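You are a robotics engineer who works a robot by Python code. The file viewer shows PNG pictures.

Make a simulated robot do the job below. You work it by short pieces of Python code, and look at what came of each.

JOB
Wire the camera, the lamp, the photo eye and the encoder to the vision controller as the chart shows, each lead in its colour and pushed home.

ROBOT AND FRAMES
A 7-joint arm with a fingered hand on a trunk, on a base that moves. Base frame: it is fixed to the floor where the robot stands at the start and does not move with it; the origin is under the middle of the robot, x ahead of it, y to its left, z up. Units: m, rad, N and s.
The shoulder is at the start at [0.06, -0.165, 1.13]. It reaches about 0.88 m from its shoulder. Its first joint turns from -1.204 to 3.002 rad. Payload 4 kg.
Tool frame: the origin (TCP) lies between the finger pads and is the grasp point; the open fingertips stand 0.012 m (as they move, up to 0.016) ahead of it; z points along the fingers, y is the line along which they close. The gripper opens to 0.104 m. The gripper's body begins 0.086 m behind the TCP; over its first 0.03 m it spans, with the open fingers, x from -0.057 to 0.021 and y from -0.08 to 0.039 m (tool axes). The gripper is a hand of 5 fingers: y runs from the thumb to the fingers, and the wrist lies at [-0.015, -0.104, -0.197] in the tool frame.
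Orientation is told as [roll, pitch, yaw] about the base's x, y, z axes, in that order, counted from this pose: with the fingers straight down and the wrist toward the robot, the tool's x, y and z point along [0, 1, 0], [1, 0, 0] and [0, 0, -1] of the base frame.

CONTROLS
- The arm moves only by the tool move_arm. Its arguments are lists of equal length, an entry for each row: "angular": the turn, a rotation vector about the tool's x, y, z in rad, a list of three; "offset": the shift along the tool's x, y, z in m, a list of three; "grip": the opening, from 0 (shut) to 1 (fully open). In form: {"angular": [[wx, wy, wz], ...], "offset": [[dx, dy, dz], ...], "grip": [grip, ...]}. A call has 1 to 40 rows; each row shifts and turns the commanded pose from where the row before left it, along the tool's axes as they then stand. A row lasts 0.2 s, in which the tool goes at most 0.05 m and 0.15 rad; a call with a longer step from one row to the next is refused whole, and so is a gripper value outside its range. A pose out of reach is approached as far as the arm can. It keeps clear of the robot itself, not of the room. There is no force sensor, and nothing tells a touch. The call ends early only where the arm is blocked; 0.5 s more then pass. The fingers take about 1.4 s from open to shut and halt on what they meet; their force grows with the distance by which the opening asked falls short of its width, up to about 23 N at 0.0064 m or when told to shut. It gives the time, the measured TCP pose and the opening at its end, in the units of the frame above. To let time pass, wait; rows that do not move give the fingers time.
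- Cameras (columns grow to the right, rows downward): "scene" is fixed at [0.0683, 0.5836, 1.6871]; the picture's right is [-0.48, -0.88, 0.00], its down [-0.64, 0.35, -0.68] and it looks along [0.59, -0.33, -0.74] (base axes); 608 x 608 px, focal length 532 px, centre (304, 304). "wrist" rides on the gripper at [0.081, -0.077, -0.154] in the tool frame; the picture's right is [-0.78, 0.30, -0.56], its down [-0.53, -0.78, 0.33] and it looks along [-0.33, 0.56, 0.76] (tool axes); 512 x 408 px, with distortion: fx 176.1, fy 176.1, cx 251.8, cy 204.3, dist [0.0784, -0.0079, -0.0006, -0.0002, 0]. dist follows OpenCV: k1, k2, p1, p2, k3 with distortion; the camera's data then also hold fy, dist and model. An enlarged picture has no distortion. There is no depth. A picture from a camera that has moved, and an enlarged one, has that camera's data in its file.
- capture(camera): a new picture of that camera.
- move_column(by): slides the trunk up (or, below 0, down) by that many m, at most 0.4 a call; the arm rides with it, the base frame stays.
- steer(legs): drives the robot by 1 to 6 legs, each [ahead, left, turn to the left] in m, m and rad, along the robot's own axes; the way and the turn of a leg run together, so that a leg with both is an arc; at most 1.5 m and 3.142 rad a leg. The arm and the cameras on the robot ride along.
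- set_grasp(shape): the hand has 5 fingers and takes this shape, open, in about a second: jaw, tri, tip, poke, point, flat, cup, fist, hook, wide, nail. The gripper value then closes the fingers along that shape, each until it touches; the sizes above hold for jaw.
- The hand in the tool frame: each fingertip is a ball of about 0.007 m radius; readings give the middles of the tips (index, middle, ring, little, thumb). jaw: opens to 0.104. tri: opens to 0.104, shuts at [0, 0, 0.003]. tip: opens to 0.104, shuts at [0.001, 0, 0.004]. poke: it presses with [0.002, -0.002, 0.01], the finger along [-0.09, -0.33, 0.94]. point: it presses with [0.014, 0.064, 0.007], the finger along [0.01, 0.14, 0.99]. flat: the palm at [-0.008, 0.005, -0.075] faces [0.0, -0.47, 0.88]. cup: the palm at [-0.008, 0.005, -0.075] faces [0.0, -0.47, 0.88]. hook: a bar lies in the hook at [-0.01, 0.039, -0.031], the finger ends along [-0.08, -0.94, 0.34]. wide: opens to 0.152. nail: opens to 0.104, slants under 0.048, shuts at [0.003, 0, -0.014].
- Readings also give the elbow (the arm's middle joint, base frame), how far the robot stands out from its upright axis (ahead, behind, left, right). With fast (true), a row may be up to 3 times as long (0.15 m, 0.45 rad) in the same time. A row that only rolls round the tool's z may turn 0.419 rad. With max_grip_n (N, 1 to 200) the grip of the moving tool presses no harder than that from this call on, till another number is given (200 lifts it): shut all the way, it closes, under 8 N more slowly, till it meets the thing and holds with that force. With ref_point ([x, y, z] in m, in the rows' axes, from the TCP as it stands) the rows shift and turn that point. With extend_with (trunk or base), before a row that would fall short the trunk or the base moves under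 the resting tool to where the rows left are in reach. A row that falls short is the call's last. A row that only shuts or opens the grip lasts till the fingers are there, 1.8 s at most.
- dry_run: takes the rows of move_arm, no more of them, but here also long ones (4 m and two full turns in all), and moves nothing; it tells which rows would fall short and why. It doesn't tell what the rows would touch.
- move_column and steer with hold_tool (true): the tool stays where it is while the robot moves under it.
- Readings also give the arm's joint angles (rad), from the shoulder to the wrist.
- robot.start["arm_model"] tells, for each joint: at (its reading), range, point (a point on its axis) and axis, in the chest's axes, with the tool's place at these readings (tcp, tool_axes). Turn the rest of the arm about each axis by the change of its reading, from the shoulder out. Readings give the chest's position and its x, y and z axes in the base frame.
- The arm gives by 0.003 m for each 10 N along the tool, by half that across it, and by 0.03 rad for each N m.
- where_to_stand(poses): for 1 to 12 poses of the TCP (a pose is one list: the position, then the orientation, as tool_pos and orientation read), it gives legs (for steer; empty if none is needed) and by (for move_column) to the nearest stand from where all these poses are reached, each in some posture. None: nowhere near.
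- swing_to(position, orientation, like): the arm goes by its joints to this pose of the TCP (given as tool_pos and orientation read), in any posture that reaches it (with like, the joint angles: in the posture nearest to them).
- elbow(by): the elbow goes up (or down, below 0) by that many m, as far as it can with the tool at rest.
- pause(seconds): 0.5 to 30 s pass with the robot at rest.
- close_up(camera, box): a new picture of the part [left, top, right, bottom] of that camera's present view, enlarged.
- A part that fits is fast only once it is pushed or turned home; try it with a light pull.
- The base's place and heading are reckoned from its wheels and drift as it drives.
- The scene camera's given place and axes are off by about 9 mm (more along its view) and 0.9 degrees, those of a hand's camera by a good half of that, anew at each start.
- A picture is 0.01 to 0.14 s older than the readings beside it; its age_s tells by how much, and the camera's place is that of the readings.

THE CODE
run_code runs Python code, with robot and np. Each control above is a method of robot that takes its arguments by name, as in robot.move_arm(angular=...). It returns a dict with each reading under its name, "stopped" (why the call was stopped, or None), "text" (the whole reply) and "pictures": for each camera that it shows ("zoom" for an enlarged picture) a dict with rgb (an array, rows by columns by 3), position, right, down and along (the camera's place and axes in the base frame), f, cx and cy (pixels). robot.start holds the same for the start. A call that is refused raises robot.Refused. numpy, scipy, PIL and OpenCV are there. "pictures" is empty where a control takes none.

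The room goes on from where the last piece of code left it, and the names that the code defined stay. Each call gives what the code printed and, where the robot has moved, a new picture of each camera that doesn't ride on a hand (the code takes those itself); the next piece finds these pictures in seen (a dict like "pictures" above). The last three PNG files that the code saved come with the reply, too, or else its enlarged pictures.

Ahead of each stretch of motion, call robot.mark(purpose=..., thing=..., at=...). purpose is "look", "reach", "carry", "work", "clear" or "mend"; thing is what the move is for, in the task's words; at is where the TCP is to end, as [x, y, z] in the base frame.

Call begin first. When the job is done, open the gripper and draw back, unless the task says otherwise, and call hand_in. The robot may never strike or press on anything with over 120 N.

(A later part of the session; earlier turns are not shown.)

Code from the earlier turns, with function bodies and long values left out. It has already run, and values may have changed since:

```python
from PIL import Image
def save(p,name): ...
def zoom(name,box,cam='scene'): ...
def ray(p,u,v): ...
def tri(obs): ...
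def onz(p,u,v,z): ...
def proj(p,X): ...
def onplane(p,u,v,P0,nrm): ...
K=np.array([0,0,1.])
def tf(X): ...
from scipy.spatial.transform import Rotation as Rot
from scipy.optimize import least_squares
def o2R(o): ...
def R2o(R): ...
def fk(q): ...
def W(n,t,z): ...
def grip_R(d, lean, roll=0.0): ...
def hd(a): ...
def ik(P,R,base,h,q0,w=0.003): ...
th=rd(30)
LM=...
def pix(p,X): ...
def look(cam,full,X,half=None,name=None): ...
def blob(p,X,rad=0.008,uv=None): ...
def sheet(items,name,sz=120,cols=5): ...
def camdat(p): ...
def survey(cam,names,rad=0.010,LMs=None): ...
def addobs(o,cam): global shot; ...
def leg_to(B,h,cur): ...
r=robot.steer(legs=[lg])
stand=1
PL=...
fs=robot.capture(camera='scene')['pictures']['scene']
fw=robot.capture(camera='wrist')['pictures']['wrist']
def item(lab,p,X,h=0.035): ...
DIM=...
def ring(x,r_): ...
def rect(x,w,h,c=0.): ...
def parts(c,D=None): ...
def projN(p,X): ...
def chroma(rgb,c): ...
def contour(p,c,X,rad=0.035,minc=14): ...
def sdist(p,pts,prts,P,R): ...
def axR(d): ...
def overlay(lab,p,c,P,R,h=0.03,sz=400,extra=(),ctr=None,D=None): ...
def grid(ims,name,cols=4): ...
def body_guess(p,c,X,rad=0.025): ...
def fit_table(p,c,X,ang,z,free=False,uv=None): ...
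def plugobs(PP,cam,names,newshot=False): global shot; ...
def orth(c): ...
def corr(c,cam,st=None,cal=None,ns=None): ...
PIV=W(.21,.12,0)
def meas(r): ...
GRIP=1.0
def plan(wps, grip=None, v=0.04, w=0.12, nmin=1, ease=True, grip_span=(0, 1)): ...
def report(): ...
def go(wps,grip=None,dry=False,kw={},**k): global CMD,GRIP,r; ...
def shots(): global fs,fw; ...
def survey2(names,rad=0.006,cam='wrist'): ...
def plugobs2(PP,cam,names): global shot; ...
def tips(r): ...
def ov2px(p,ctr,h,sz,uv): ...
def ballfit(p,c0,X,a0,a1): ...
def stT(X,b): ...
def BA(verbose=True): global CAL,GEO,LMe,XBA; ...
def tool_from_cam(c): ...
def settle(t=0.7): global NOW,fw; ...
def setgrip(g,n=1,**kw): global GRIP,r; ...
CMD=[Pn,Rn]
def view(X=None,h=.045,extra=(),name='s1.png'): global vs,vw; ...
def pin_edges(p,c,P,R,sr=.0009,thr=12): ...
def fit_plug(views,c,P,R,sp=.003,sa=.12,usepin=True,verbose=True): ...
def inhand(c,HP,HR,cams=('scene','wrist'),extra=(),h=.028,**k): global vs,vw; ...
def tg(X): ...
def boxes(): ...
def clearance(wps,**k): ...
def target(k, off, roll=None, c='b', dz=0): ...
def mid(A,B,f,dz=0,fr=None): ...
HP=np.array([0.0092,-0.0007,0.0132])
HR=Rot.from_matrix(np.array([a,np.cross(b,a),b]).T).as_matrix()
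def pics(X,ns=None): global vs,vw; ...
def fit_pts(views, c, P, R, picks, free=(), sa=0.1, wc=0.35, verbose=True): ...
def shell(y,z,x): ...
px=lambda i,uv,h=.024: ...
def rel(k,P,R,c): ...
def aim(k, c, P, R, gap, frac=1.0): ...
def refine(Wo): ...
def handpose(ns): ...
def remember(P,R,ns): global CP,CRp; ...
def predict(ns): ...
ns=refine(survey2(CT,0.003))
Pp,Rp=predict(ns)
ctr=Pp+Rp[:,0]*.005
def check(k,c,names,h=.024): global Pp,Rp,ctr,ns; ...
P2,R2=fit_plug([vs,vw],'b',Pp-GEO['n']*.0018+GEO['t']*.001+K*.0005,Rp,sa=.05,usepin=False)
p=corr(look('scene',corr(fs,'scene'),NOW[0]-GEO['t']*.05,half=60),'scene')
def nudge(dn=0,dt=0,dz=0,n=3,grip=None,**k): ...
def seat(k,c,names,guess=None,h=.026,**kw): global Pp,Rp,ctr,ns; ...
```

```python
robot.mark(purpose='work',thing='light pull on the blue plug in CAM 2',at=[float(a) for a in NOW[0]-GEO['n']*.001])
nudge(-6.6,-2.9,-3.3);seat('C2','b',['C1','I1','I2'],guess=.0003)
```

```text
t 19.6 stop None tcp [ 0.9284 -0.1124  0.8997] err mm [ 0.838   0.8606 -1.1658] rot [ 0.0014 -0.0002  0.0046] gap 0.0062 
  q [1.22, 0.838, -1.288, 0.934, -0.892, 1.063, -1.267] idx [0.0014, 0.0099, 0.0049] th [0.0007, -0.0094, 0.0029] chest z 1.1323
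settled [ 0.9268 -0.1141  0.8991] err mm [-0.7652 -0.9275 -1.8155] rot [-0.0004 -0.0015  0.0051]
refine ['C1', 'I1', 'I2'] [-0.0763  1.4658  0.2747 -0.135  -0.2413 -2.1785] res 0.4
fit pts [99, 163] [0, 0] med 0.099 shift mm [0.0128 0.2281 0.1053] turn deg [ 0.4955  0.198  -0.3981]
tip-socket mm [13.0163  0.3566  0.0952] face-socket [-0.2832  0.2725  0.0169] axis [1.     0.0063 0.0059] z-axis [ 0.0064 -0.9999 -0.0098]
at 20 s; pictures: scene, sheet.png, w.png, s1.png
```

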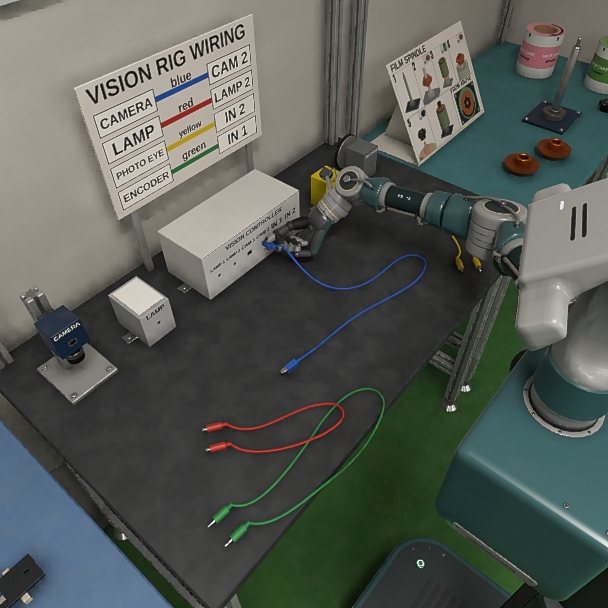

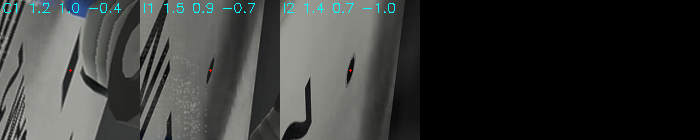

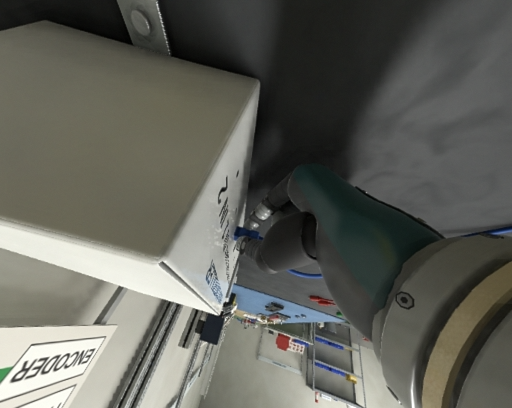

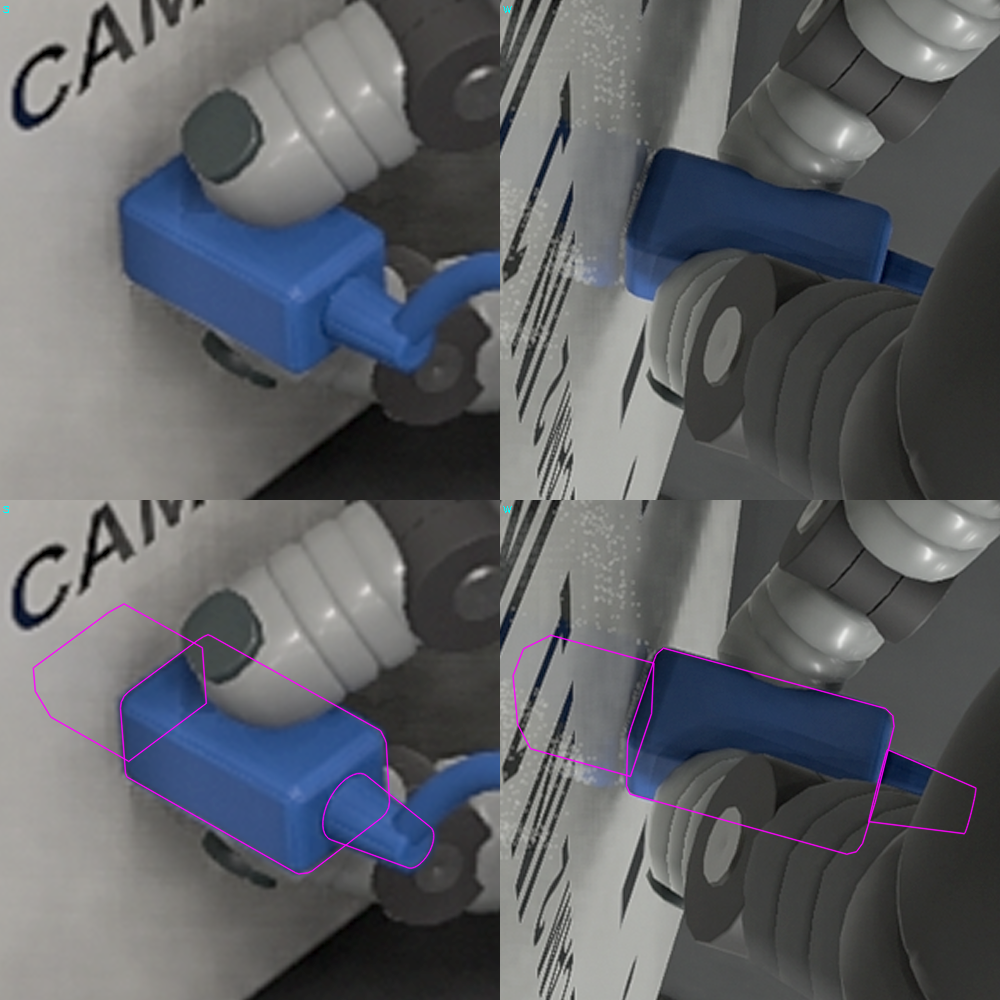

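```python
def locate(k,X=None,ang=None,name='s2.png'):
    X=LMe[k] if X is None else X; c=k[0]; shots()
    p=corr(look('scene',corr(fs,'scene'),X),'scene'); z=GEO['zt']+(DIM[c]['h'] if c=='b' else DIM[c]['R'])
    C,R,D,an,e=fit_table(p,c,X,PL[k][1] if ang is None else ang,z)
    Image.fromarray(overlay(k,p,c,C+R[:,0]*D['L']/2,R,h=.05,sz=500)).save(name);print(k,tf(C),an,e);return C,an
def toread(P,R):
    b=CAL['st'].get(stand,np.zeros(3));Rb=Rot.from_rotvec([0,0,b[2]]).as_matrix()
    return Rb.T@(P-[b[0],b[1],0]-PIV)+PIV,Rb.T@R
def grasp_pose(C,an,c,lean=None,back=.0017,hz=None):
    d=hd(an);G=C-d*back;G[2]=GEO['zt']+(hz or (.0135 if c=='b' else .0122));return toread(G,grip_R(d,th if lean is None else lean))
C,an=locate('b2');G=grasp_pose(C,an,'b',back=.002)
n_,t_=GEO['n'],GEO['t']
A1=(CMD[0]-t_*.022-n_*.006,CMD[1]);A2=(CMD[0]-t_*.03-n_*.022+K*.06,CMD[1]);H=(G[0]+K*.04,G[1])
wps=[A1,A2,mid(A2,H,.55,.04,.65),H,G]
clearance(wps);go(wps,dry=True)
```

```text
b2 [0.6885 0.0865 0.8572] 85.40327285871841 0.10830608371476566
{'ctrl': (0.0105, 0, 1), 'eye': (0.0182, 0, 15), 'table': (0.003, 21, 0)}
22 rows every row is in reach
fingertips at the last pose, as now bent (base frame): [[0.622, 0.326, 0.86], [0.622, 0.285, 0.909], [0.625, 0.268, 0.907], [0.626, 0.255, 0.905], [0.603, 0.32, 0.861]]
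at 20 s; pictures: scene, w.png, s2.png
```

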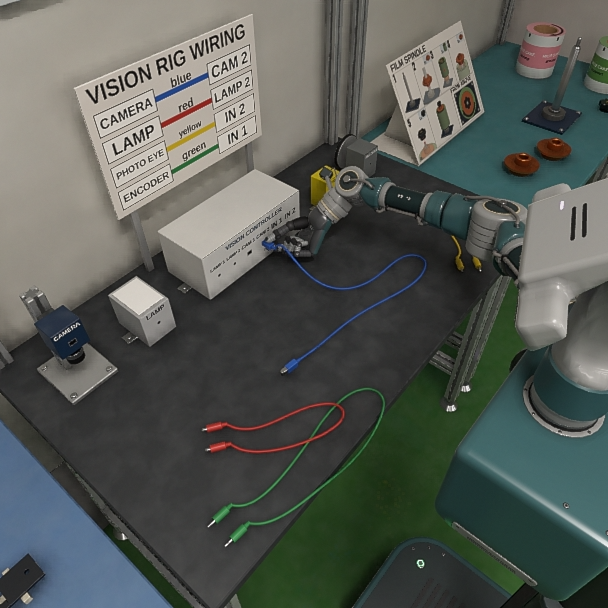

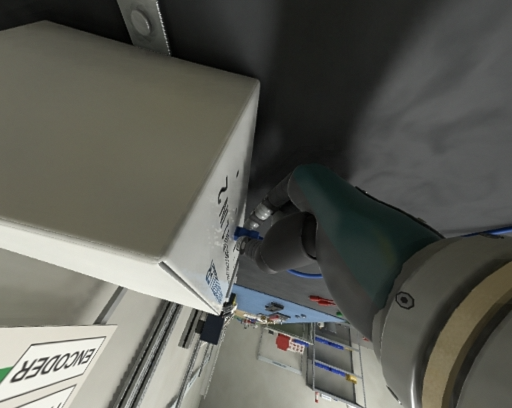

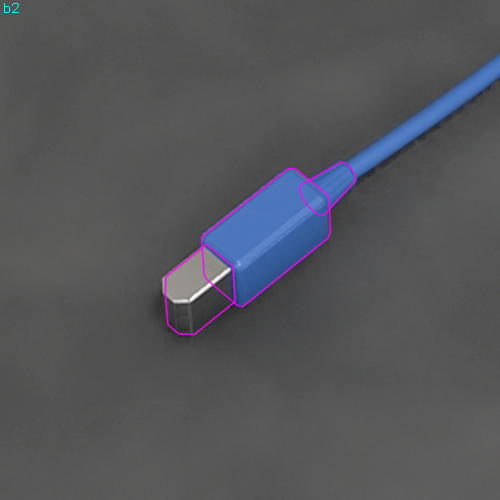

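```python
fl=lambda X:[float(a) for a in X]
robot.mark(purpose='clear',thing='blue plug in CAM 2',at=fl(A2[0]))
setgrip(0.24)
go([A1,A2],v=.02)
robot.mark(purpose='reach',thing='blue lead, plug for the camera',at=fl(G[0]))
go(wps[2:],grip=.26,v=.035);settle()
def at_grasp(C,an,c):
    global HP,HR,Pp,Rp,ns
    Wo=survey2(list(LM),0.004);ns=refine(Wo)
    Rp=axR(hd(an));Pp=C+Rp[:,0]*DIM[c]['L']/2;pics(C,ns)
    cw=corr(fw,'wrist',ns=ns);Pt,Rt=tool_from_cam(corr(fw,'wrist',cal={'wrist':np.zeros(6),'st':CAL['st']},ns=ns))
    Cw,_,_,aw,e=fit_table(vw,c,C,an,C[2],uv=proj(vw,C));print('wrist sees plug',tf(Cw-C)*1e3,aw,e)
    ft=np.array(r['fingertips'])@Rt.T+Pt;m=(ft[0]+ft[4])/2
    print('tips z',ft[[0,4],2]-GEO['zt'],'tips mid - plug (along, left, up) mm',Rp.T@(m-Cw)*1e3)
    grid([overlay(n_,v_,c,Pp,Rp,h=.035,sz=500,ctr=C) for n_,v_ in(('s',vs),('w',vw)) if v_],'s1.png',2);return Wo
Wo=at_grasp(C,an,'b')
```

```text
t 21.1 stop None tcp [ 0.9268 -0.1136  0.899 ] err mm [-0.7908 -0.3424 -1.8658] rot [ 0.0019  0.0008 -0.0014] gap 0.0259 
  q [1.218, 0.84, -1.288, 0.937, -0.89, 1.063, -1.265] idx [0.0009, 0.0192, 0.0039] th [-0.0004, -0.0213, 0.0033] chest z 1.1322
t 23.0 stop None tcp [ 0.9059 -0.1432  0.9599] err mm [-0.1198  0.3364 -0.9658] rot [ 0.0019  0.0008 -0.0014] gap 0.0259 
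  q [1.33, 0.969, -1.33, 1.058, -0.869, 1.126, -1.187] idx [0.0009, 0.0192, 0.0039] th [-0.0004, -0.0213, 0.0033] chest z 1.1284
t 27.4 stop None tcp [0.6866 0.0854 0.8626] err mm [-1.6936  0.9417 -0.9679] rot [ 0.0006  0.002  -0.0001] gap 0.0277 
  q [1.271, 0.99, -1.609, 2.265, -2.569, 0.951, -1.321] idx [0.0003, 0.0202, 0.0046] th [-0.0007, -0.0222, 0.0031] chest z 1.1312
settled [0.6875 0.0859 0.8638] err mm [-0.8109  1.479   0.2207] rot [0.0001 0.0015 0.0014]
refine ['L1', 'L2', 'C1', 'I1', 'I2', 'lamp'] [ 0.0964 -0.2305 -0.1591 -0.2817  0.493  -1.1051] res 0.3
wrist sees plug [0.1295 0.3412 0.    ] 85.31770196881902 0.1431503433465448
tips z [0.0096 0.0105] tips mid - plug (along, left, up) mm [0.4516 2.0956 2.985 ]
at 27 s; pictures: scene, sheet.png, w.png, s1.png
```

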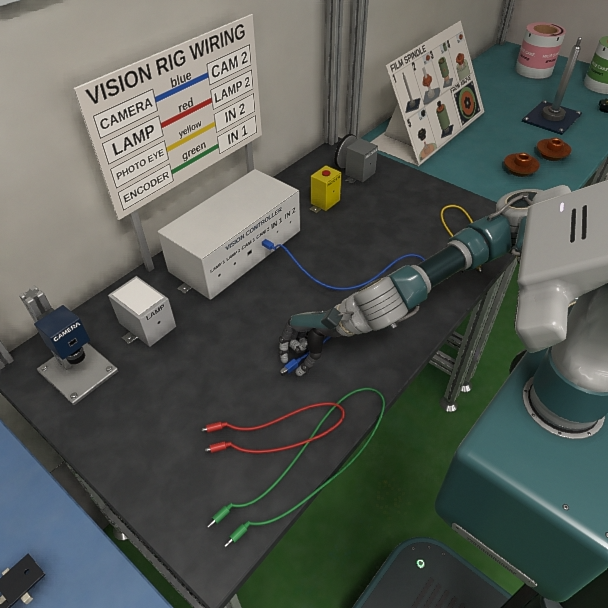

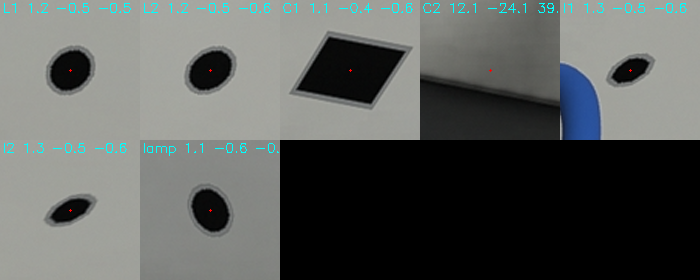

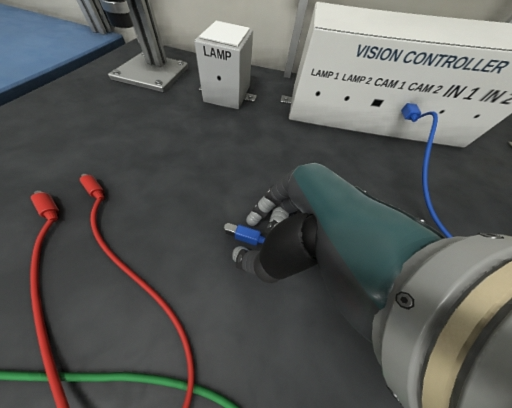

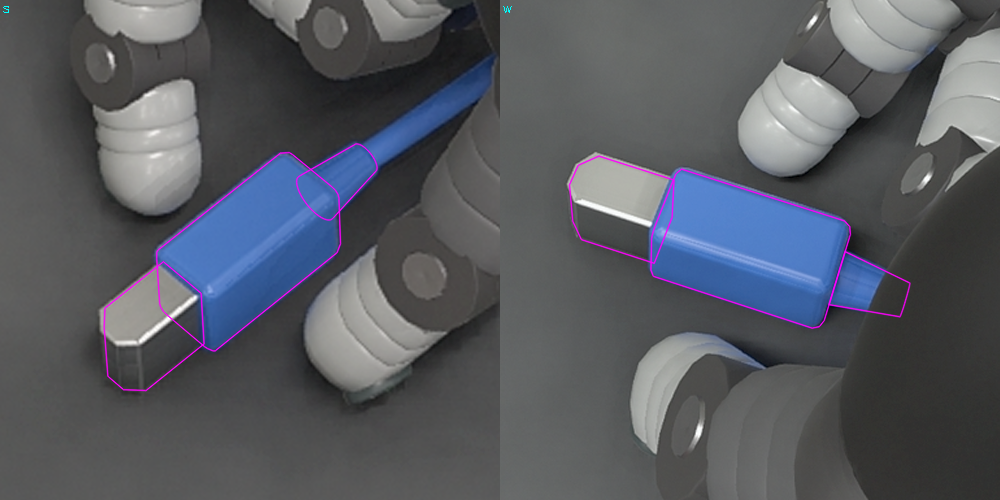

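```python
def close(shift=np.zeros(3)):
    global r,GRIP,CMD
    off=fl(CMD[1].T@shift)
    r=robot.move_arm(angular=[[0,0,0]]*2,offset=[off,[0,0,0]],grip=[GRIP-.04,0.]);GRIP=0.;CMD=[CMD[0]+shift,CMD[1]];report();settle()
def hold(c,P,R,names,h=.028,extra=(),**k):
    global ns,Pp,Rp,HP,HR,ctr
    ns=refine(survey2(names,0.003))
    if P is None: P,R=predict(ns)
    ctr=P.copy();pics(ctr,ns)
    Pp,Rp=fit_plug([v_ for v_ in(vs,vw) if v_],c,P,R,**k);remember(Pp,Rp,ns)
    Pt,Rt=tool_from_cam(corr(fw,'wrist',cal={'wrist':np.zeros(6),'st':CAL['st']},ns=ns));HP=Rt.T@(Pp-Pt);HR=Rt.T@Rp
    print('in tool',HP,HR[:,0],HR[:,2])
    grid([overlay(n_,v_,c_,Pp,Rp,h=h,sz=600,ctr=ctr,extra=extra if c_ else()) for c_ in(None,c) for n_,v_ in(('s',vs),('w',vw)) if v_],'s1.png',2)
close(-Rp[:,1]*.0012)
hold('b',Pp,Rp,['L1','L2','C1','I1','I2','lamp'],sa=.04)
```

```text
t 29.2 stop None tcp [0.6888 0.0833 0.8637] err mm [-0.6926 -1.0723  0.1321] rot [ 0.0006  0.002  -0.0001] gap 0.0079 
  q [1.272, 0.99, -1.607, 2.26, -2.562, 0.949, -1.325] idx [0.0008, 0.009, 0.0026] th [-0.0013, -0.0109, 0.002] chest z 1.1312
settled [0.6909 0.0842 0.8648] err mm [ 1.411  -0.1531  1.222 ] rot [-0.0001  0.0015  0.0016]
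refine ['L1', 'L2', 'C1', 'I1', 'I2', 'lamp'] [-2.0638  0.4244 -0.2305 -0.2629  1.8899 -1.1925] res 0.6
fit pts [66, 156] [24, 40] med 0.074 shift mm [-0.7087  0.3024  0.7112] turn deg [2.8396 0.5677 2.1765]
in tool [ 0.0089 -0.0016  0.0128] [ 0.8608 -0.0377  0.5075] [ 0.5088  0.046  -0.8596]
at 29 s; pictures: scene, sheet.png, w.png, s1.png
```

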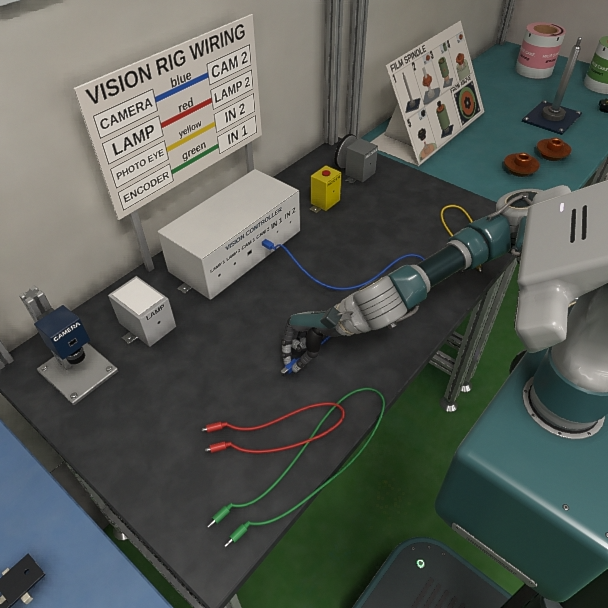

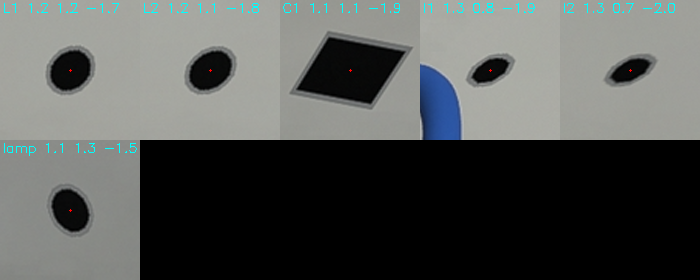

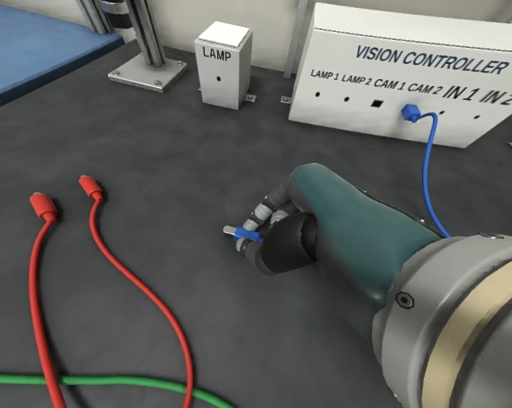

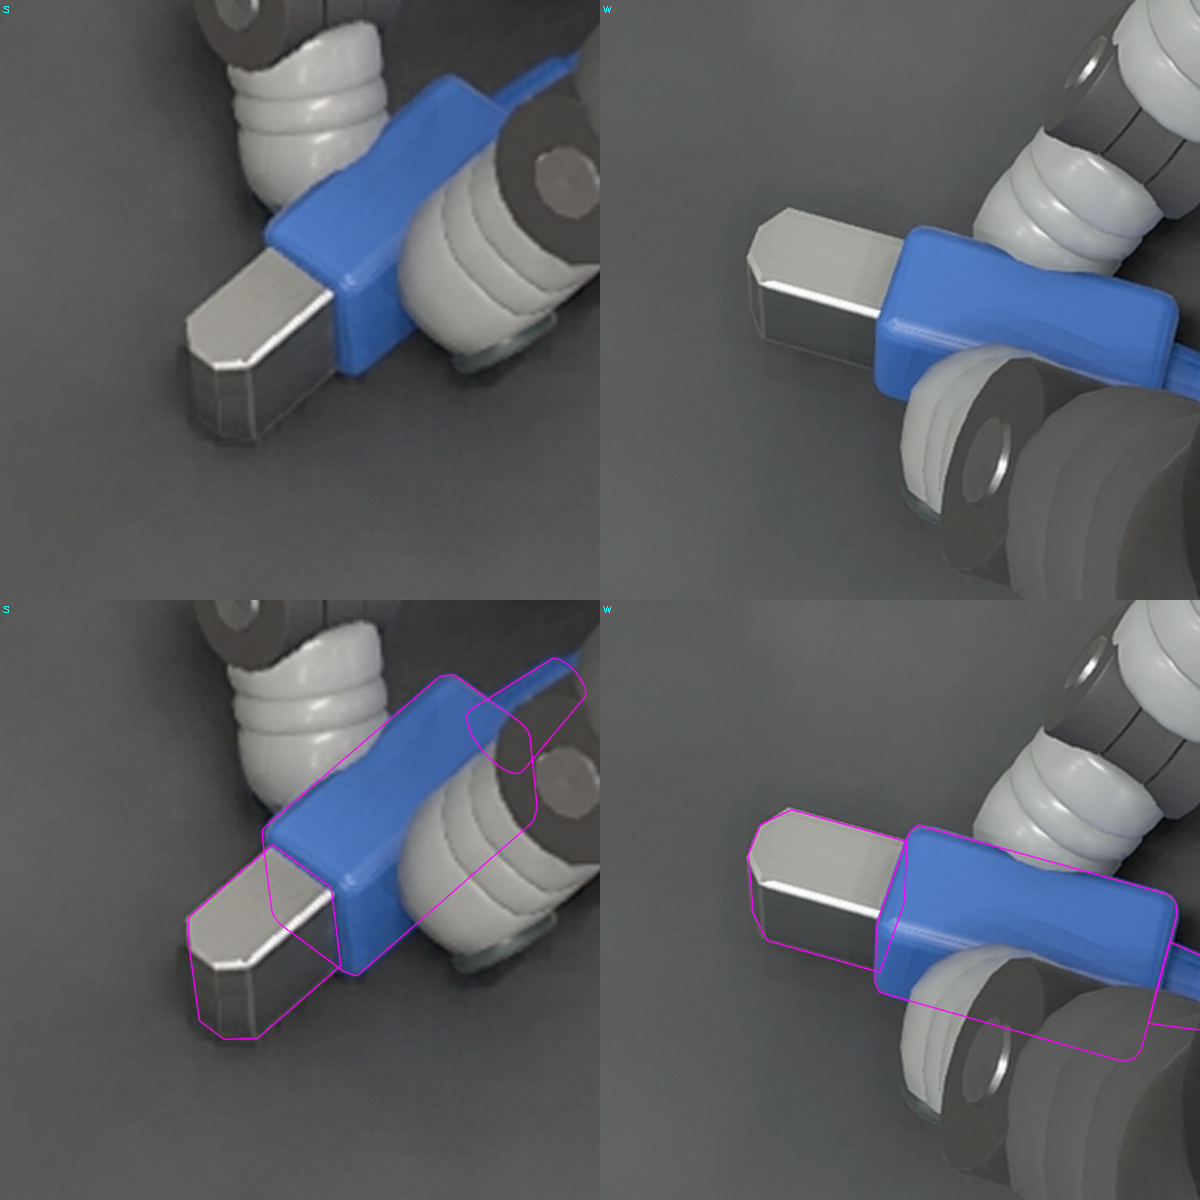

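```python
def refine(Wo):
    def f(x):
        o=[]
        for k,(c,u,v,a) in Wo.items():
            cc=corr(c,'wrist',ns=x);q=LMe[k]-cc['position'];z=q@cc['along'];o+=list((np.array(proj(cc,LMe[k]))-[u,v])/c['f']*z*z/np.linalg.norm(q)/.0001)
        return np.r_[o,x/np.r_[[.0009]*3,[.002]*3]]
    o=least_squares(f,np.zeros(6),x_scale=.001,loss='soft_l1');print('refine',list(Wo),o.x*1e3,'res',np.abs(o.fun[:-6]).max(initial=0).round(1));return o.x
HR=HR@Rot.from_rotvec([-.04,0,0]).as_matrix();remember(Pp,Rp@Rot.from_rotvec([-.04,0,0]).as_matrix(),ns);print(HR[:,2])
A=(CMD[0]+K*.025,CMD[1]);B=target('cam',.0133+.012);M1=mid(A,B,.5,0,.55);M1=(W(.81,.17,.975),M1[1]);M2=(B[0]-n_*.03-t_*.02,mid(A,B,.92)[1])
wps=[A,M1,M2,B];clearance(wps+[target('cam',0)]);go(wps+[target('cam',-.005)],dry=True)
robot.mark(purpose='carry',thing='blue lead to the camera',at=fl(target('cam',0)[0]))
go(wps,v=.035);settle()
hold('b',None,None,['cam','lamp','L1','L2'],sa=.02,extra=[LMe['cam']]);rel('cam',Pp,Rp,'b')
```

```text
[ 0.5081  0.006  -0.8613]
{'cam': (0.0044, 19, 1), 'table': (0.025, 0, 0)}
21 rows every row is in reach
fingertips at the last pose, as now bent (base frame): [[0.744, 0.656, 0.977], [0.726, 0.603, 0.991], [0.709, 0.599, 0.995], [0.697, 0.594, 0.995], [0.743, 0.656, 0.997]]
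t 33.7 stop None tcp [0.896  0.3505 0.9856] err mm [-0.0243  1.0514 -1.3548] rot [ 0.0037  0.     -0.0023] gap 0.0078 
  q [1.302, 0.143, -1.241, 1.236, -1.869, 0.843, -0.033] idx [0.0008, 0.009, 0.0026] th [-0.0013, -0.0109, 0.002] chest z 1.1308
settled [0.8949 0.3502 0.9848] err mm [-1.1469  0.7626 -2.1821] rot [ 0.0019 -0.0013 -0.0014]
refine ['cam'] [ 0.3536  0.2451  0.578   0.5469 -0.0841 -0.3202] res 0.1
fit pts [111, 91] [48, 67] med 0.095 shift mm [-0.0581 -0.283   0.036 ] turn deg [ 2.0541 -0.3769  1.1797]
in tool [ 0.009  -0.0019  0.0125] [ 0.8635 -0.0581  0.5009] [ 0.5035  0.0421 -0.863 ]
tip-socket mm [-12.6987   0.3991  -0.8812] face-socket [-25.995    0.5153  -1.174 ] axis [ 0.9997 -0.0087  0.022 ] z-axis [-0.0079 -0.9992 -0.0382]
at 34 s; pictures: scene, sheet.png, w.png, s1.png
```

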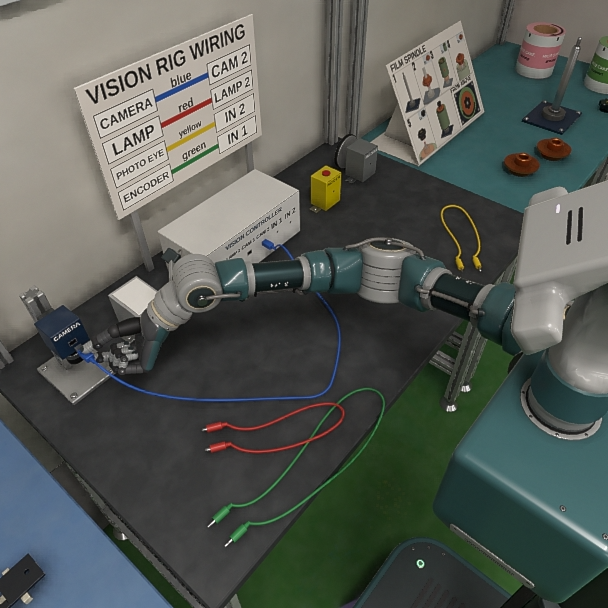

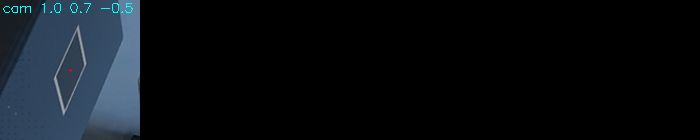

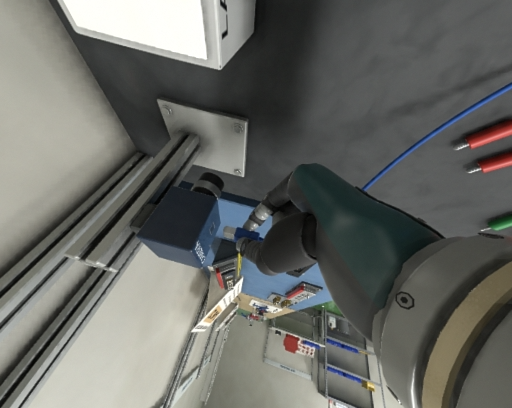

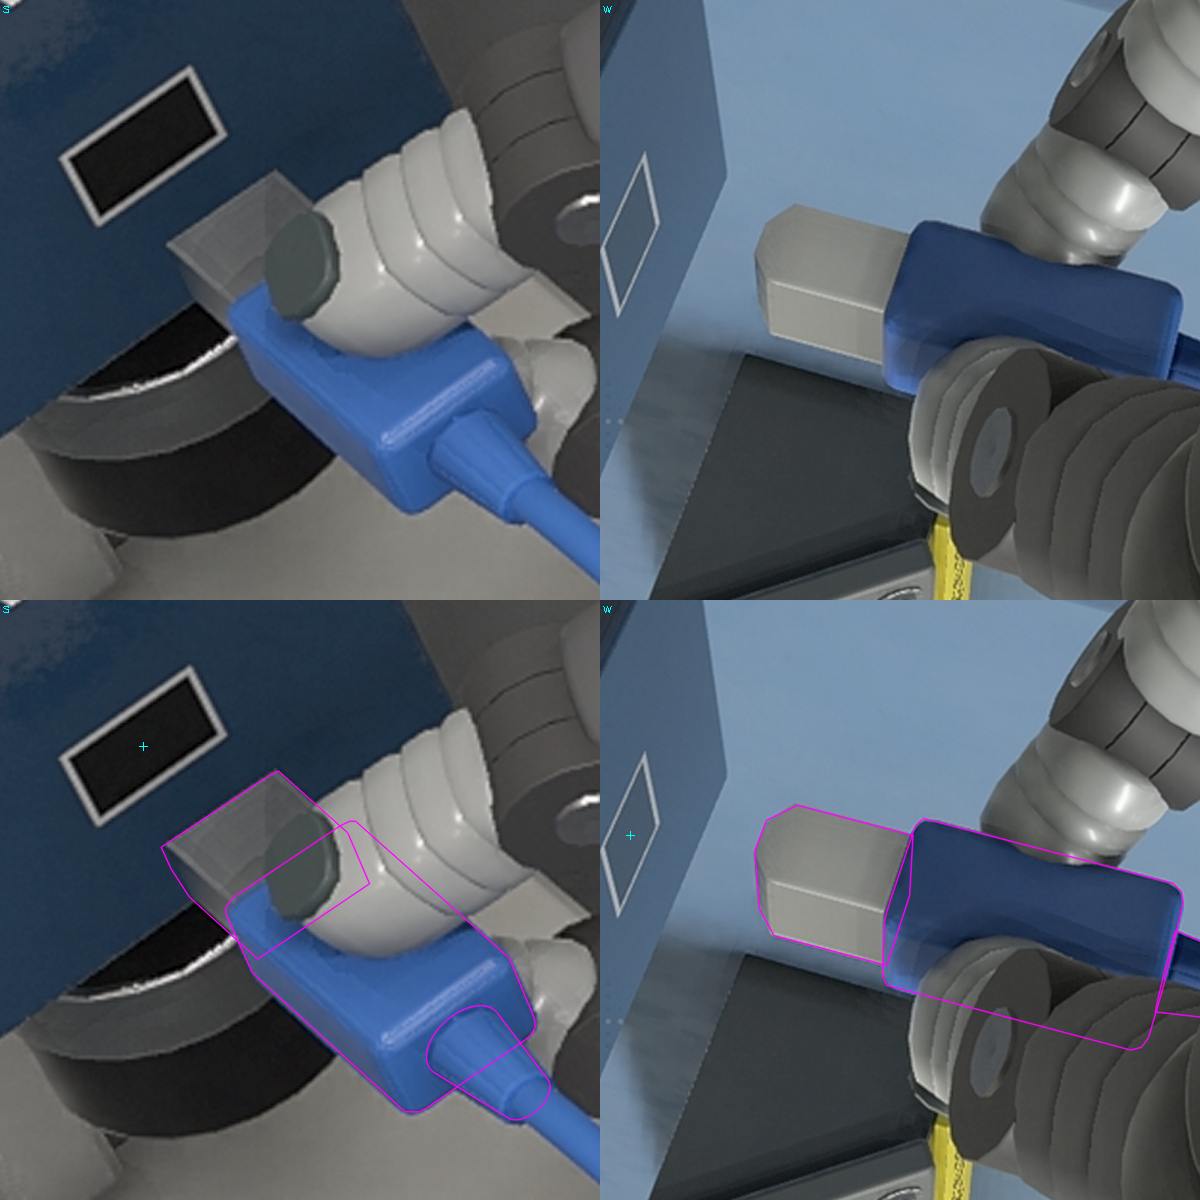

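```python
px=lambda i,uv,h=.028:ov2px((vs,vw)[i],ctr,h,600,(uv[0]-600*i,uv[1]))
pk=[(0,shell(1,-1,'c'),(166,244)),(0,shell(1,1,'c'),(275,169)),(0,shell(-1,-1,'c'),(189,291)),(1,shell(-1,1,'c'),(796,204)),(1,shell(-1,1,'t'),(763,224)),(1,shell(1,1,'t'),(755,259)),(1,shell(1,1,'c'),(769,280)),(1,shell(1,1,'0'),(886,313)),(1,shell(1,-1,'c'),(771,333))]
P1,R1,D1=fit_pts([vs,vw],'b',Pp,Rp,[(i,f_,px(i,uv)) for i,f_,uv in pk]);rel('cam',P1,R1,'b')
for a,b in [((59,157),(618,318)),((190,65),(600,247)),((228,135),(645,151)),((97,228),(660,224))]:
    print((tg(onplane(vs,*px(0,a),LMe['cam'],n_))-tg(LMe['cam']))*1e3,(tg(onplane(vw,*px(1,b),LMe['cam'],n_))-tg(LMe['cam']))*1e3)
grid([overlay(a,v_,'b',P1,R1,h=.028,sz=600,ctr=ctr,extra=[LMe['cam']]) for a,v_ in(('s',vs),('w',vw))],'s1.png',2)
```

```text
picks res [-0.24  0.03  0.03 -0.08 -0.13  0.27 -0.24  0.33  0.24 -0.29 -0.19 -0.38 -0.17 -0.03  0.21 -0.2   0.06  0.32] n [100, 89] {}
tip-socket mm [-12.7469   0.4105  -0.5961] face-socket [-26.0406   0.548   -0.9799] axis [ 0.9995 -0.0103  0.0289] z-axis [-0.0099 -0.9998 -0.0169]
[0.     7.0916 5.1733] [-0.      7.7477  5.117 ]
[-0.     -7.1605  5.2376] [-0.     -7.1613  5.0334]
[-0.     -7.2885 -5.4652] [ 0.     -6.7017 -5.4706]
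[-0.      7.133  -5.5529] [ 0.      8.0704 -5.4949]
at 34 s; pictures: s1.png
```

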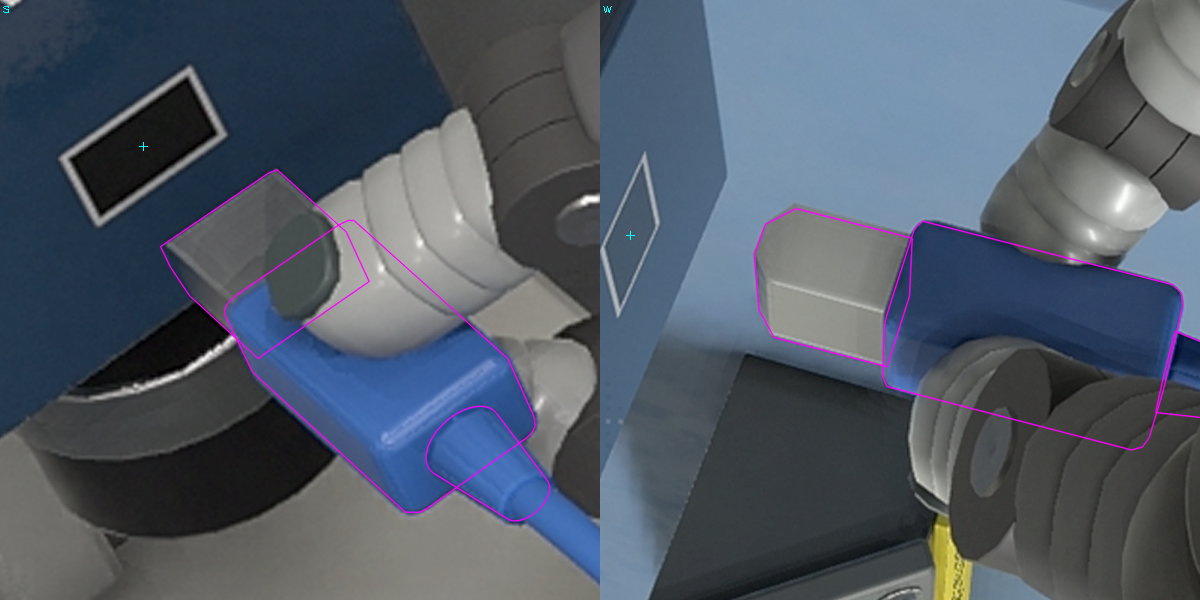

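```python
remember(P1,R1,ns)
def push(k,c,P,R,over=4.,ff=(1.8,2.0),frac=1.,v=.003,free=.004):
    lp=DIM[c]['lp'];Rb=Rot.from_rotvec([0,0,CAL['st'].get(stand,np.zeros(3))[2]]).as_matrix()
    g0=-(P+R[:,0]*lp-LMe[k])@n_
    A=aim(k,c,P,R,min(.004,g0-.001),frac);B=aim(k,c,P,R,-free,frac);E=aim(k,c,P,R,-lp-over*1e-3,frac)
    global HOME
    HOME=aim(k,c,P,R,-lp+.0003,frac)
    E=(E[0]+Rb.T@(t_*ff[0]+K*ff[1])*1e-3,E[1]);go([A,B,E],v=v,ease=False);settle()
robot.mark(purpose='work',thing='blue plug into the camera',at=fl(target('cam',0)[0]))
push('cam','b',P1,R1)
seat('cam','b',[],guess=.001)
```

```text
t 36.3 stop None tcp [0.9196 0.3508 0.9877] err mm [-6.434  -0.1651 -2.7641] rot [0.0005 0.0079 0.0058] gap 0.0083 
  q [1.333, 0.068, -1.204, 1.037, -1.744, 0.894, -0.208] idx [0.0012, 0.0099, 0.0044] th [-0.0024, -0.0106, 0.0004] chest z 1.1306
settled [0.9187 0.3499 0.9865] err mm [-7.3465 -1.0158 -3.923 ] rot [-0.0018  0.0061  0.0086]
refine [] [0. 0. 0. 0. 0. 0.] res 0.0
fit pts [82, 77] [0, 0] med 0.142 shift mm [1.2056 0.8202 0.0618] turn deg [ 5.6244  2.2619 12.9227]
tip-socket mm [12.8741  1.6888  5.8268] face-socket [-0.097   1.1686  2.9335] axis [0.9753 0.0391 0.2175] z-axis [ 0.0597 -0.9942 -0.0891]
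at 36 s; pictures: scene, w.png, s1.png
```

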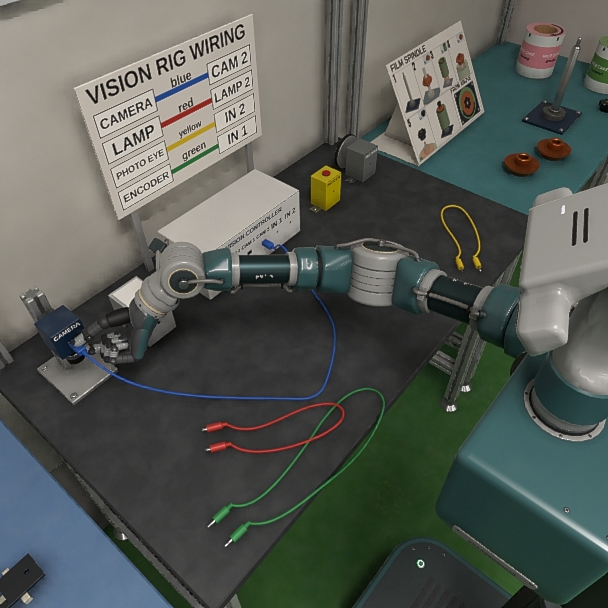

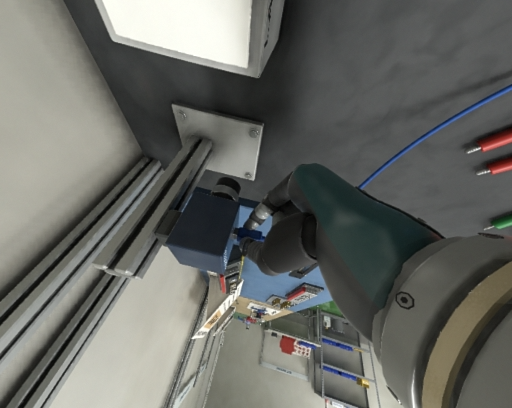

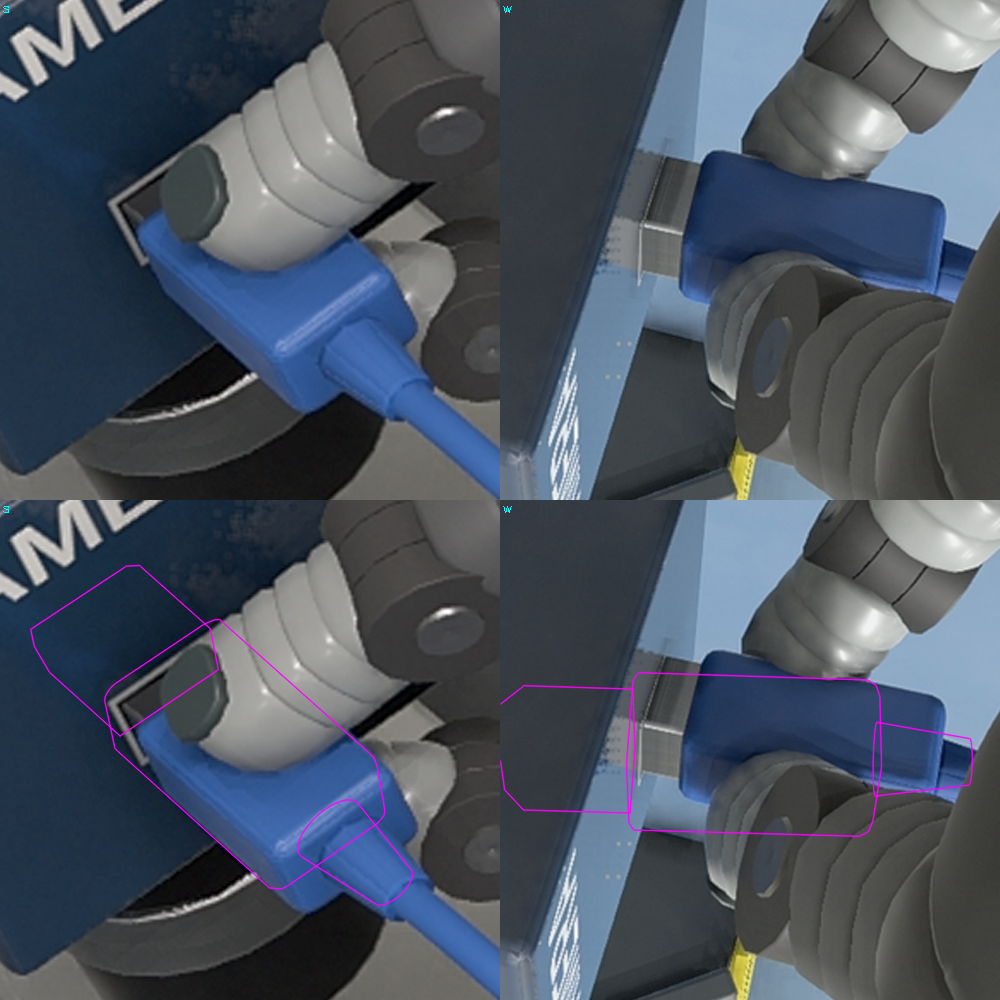

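```python
Rn_=Rot.from_rotvec(n_*np.pi/2).as_matrix()@axR(n_)
Pp,Rp=fit_plug([vs,vw],'b',LMe['cam']-n_*.0052-K*.0005,Rn_,sa=.04,usepin=False);rel('cam',Pp,Rp,'b');remember(Pp,Rp,ns)
grid([overlay(a,v_,'b',Pp,Rp,h=.026,sz=600,ctr=ctr,extra=[LMe['cam']]) for a,v_ in(('s',vs),('w',vw))],'s1.png',2)
```

```text
fit pts [104, 50] [0, 0] med 0.118 shift mm [ 1.7124  0.5718 -0.6828] turn deg [1.6248 2.5748 8.6016]
tip-socket mm [9.5014 1.6572 2.7281] face-socket [-3.6357  1.0903  0.7314] axis [0.9877 0.0426 0.1501] z-axis [ 0.0469 -0.9986 -0.0249]
at 36 s; pictures: s1.png
```

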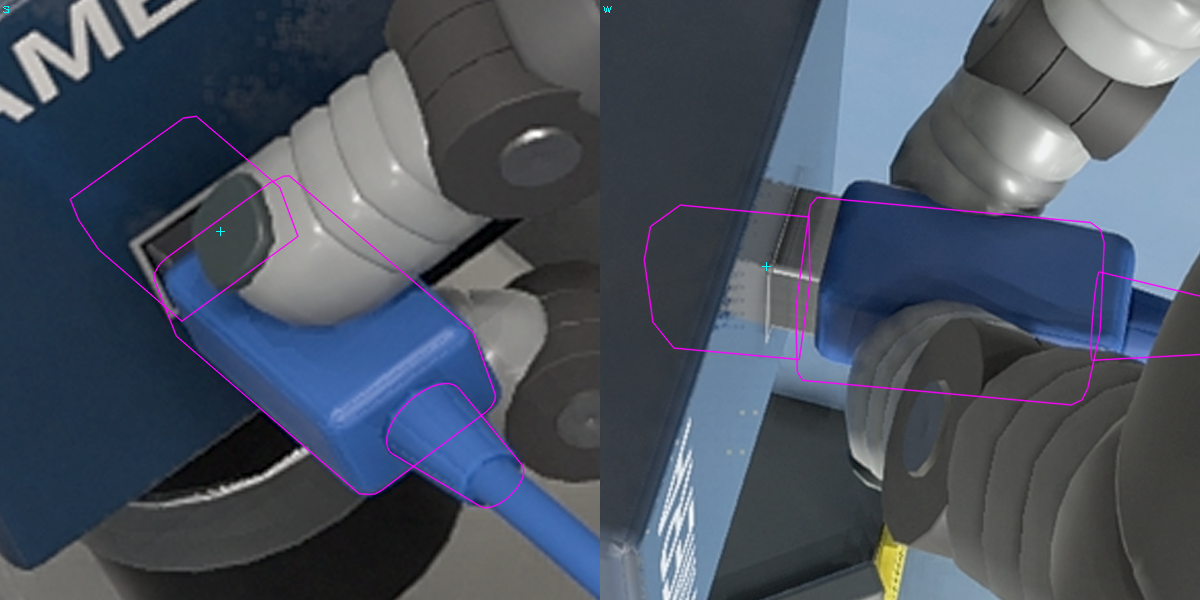

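```python
_chroma0=chroma
def chroma(rgb,c):
    ch=_chroma0(rgb,c)
    if c=='b' and STRICT:
        a=rgb.astype(np.float32);return a[...,2]-1.33*a[...,1]
    return ch
STRICT=True
px=lambda i,uv,h=.026:ov2px((vs,vw)[i],ctr,h,600,(uv[0]-600*i,uv[1]))
raw=camdat(look('wrist',corr(fw,'wrist'),ctr))
LMe['_a']=LMe['cam']+t_*.0072+K*.0053;LMe['_b']=LMe['cam']-t_*.0072+K*.0053
ns=refine({'_a':(raw,*px(1,(767,343)),0),'_b':(raw,*px(1,(764,268)),0)});pics(ctr,ns)
Pp,Rp=fit_plug([vs,vw],'b',LMe['cam']-n_*.0052-K*.0005,Rn_,sa=.04,usepin=False);rel('cam',Pp,Rp,'b');remember(Pp,Rp,ns)
grid([overlay(a,v_,'b',Pp,Rp,h=.026,sz=600,ctr=ctr,extra=[LMe['_a'],LMe['_b']]) for a,v_ in(('s',vs),('w',vw))],'s1.png',2)
```

```text
refine ['_a', '_b'] [ 0.4831  1.039   1.0762  0.6274 -0.1044 -1.3241] res 3.0
fit pts [105, 148] [0, 0] med 0.065 shift mm [0.6247 0.5557 0.1146] turn deg [-1.4666  0.2983  2.4829]
tip-socket mm [8.7079 0.6966 0.7412] face-socket [-4.5795  0.62    0.166 ] axis [0.999  0.0058 0.0432] z-axis [ 0.0046 -0.9997  0.0257]
at 36 s; pictures: w.png, s1.png
```

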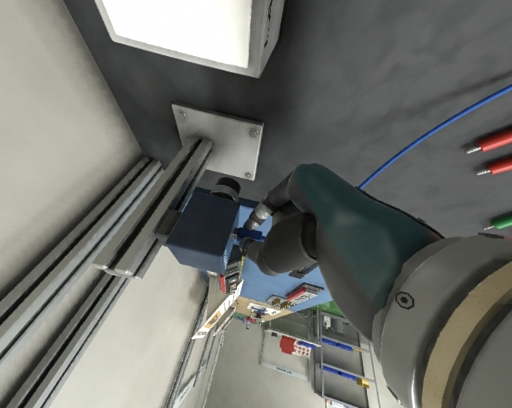

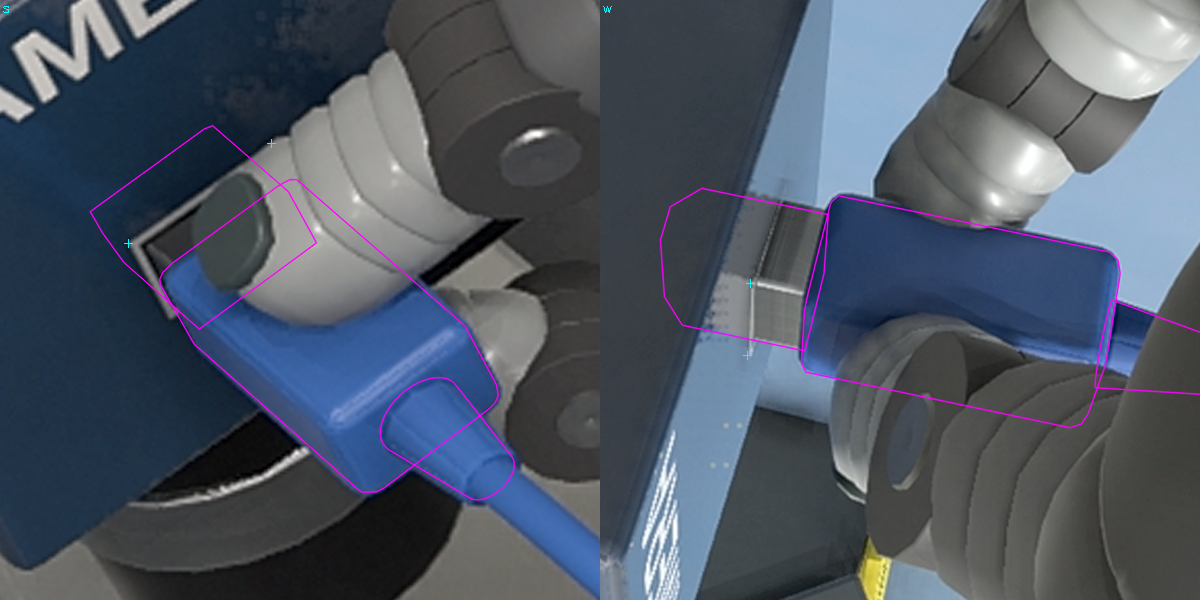

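```python
nudge(2.6,0.6,2.0)
Rp=Rn_;pics(ctr,None)
Pp,Rp=fit_plug([vs,vw],'b',LMe['cam']-n_*.001,Rn_,sa=.03,usepin=False);rel('cam',Pp,Rp,'b')
grid([overlay(a,v_,c_,Pp,Rp,h=.026,sz=500,ctr=ctr) for c_ in (None,'b') for a,v_ in(('s',vs),('w',vw))],'s1.png',2)
```

```text
t 37.2 stop None tcp [0.9236 0.3511 0.9886] err mm [-5.0568 -0.4813 -3.8641] rot [-0.0005  0.0076  0.0069] gap 0.0075 
  q [1.339, 0.061, -1.203, 1.021, -1.74, 0.895, -0.216] idx [0.0009, 0.0108, 0.0043] th [-0.0015, -0.0109, 0.0016] chest z 1.1309
settled [0.9225 0.3503 0.9878] err mm [-6.1902 -1.2973 -4.6394] rot [-0.0014  0.0064  0.0066]
fit pts [101, 141] [0, 0] med 0.119 shift mm [ 0.4549  0.5311 -0.7973] turn deg [-1.2944  0.1082  0.9936]
tip-socket mm [12.7586  0.5787 -0.3462] face-socket [-0.5394  0.551  -0.5765] axis [0.9998 0.0021 0.0173] z-axis [ 0.0017 -0.9997  0.0226]
at 37 s; pictures: scene, w.png, s1.png
```

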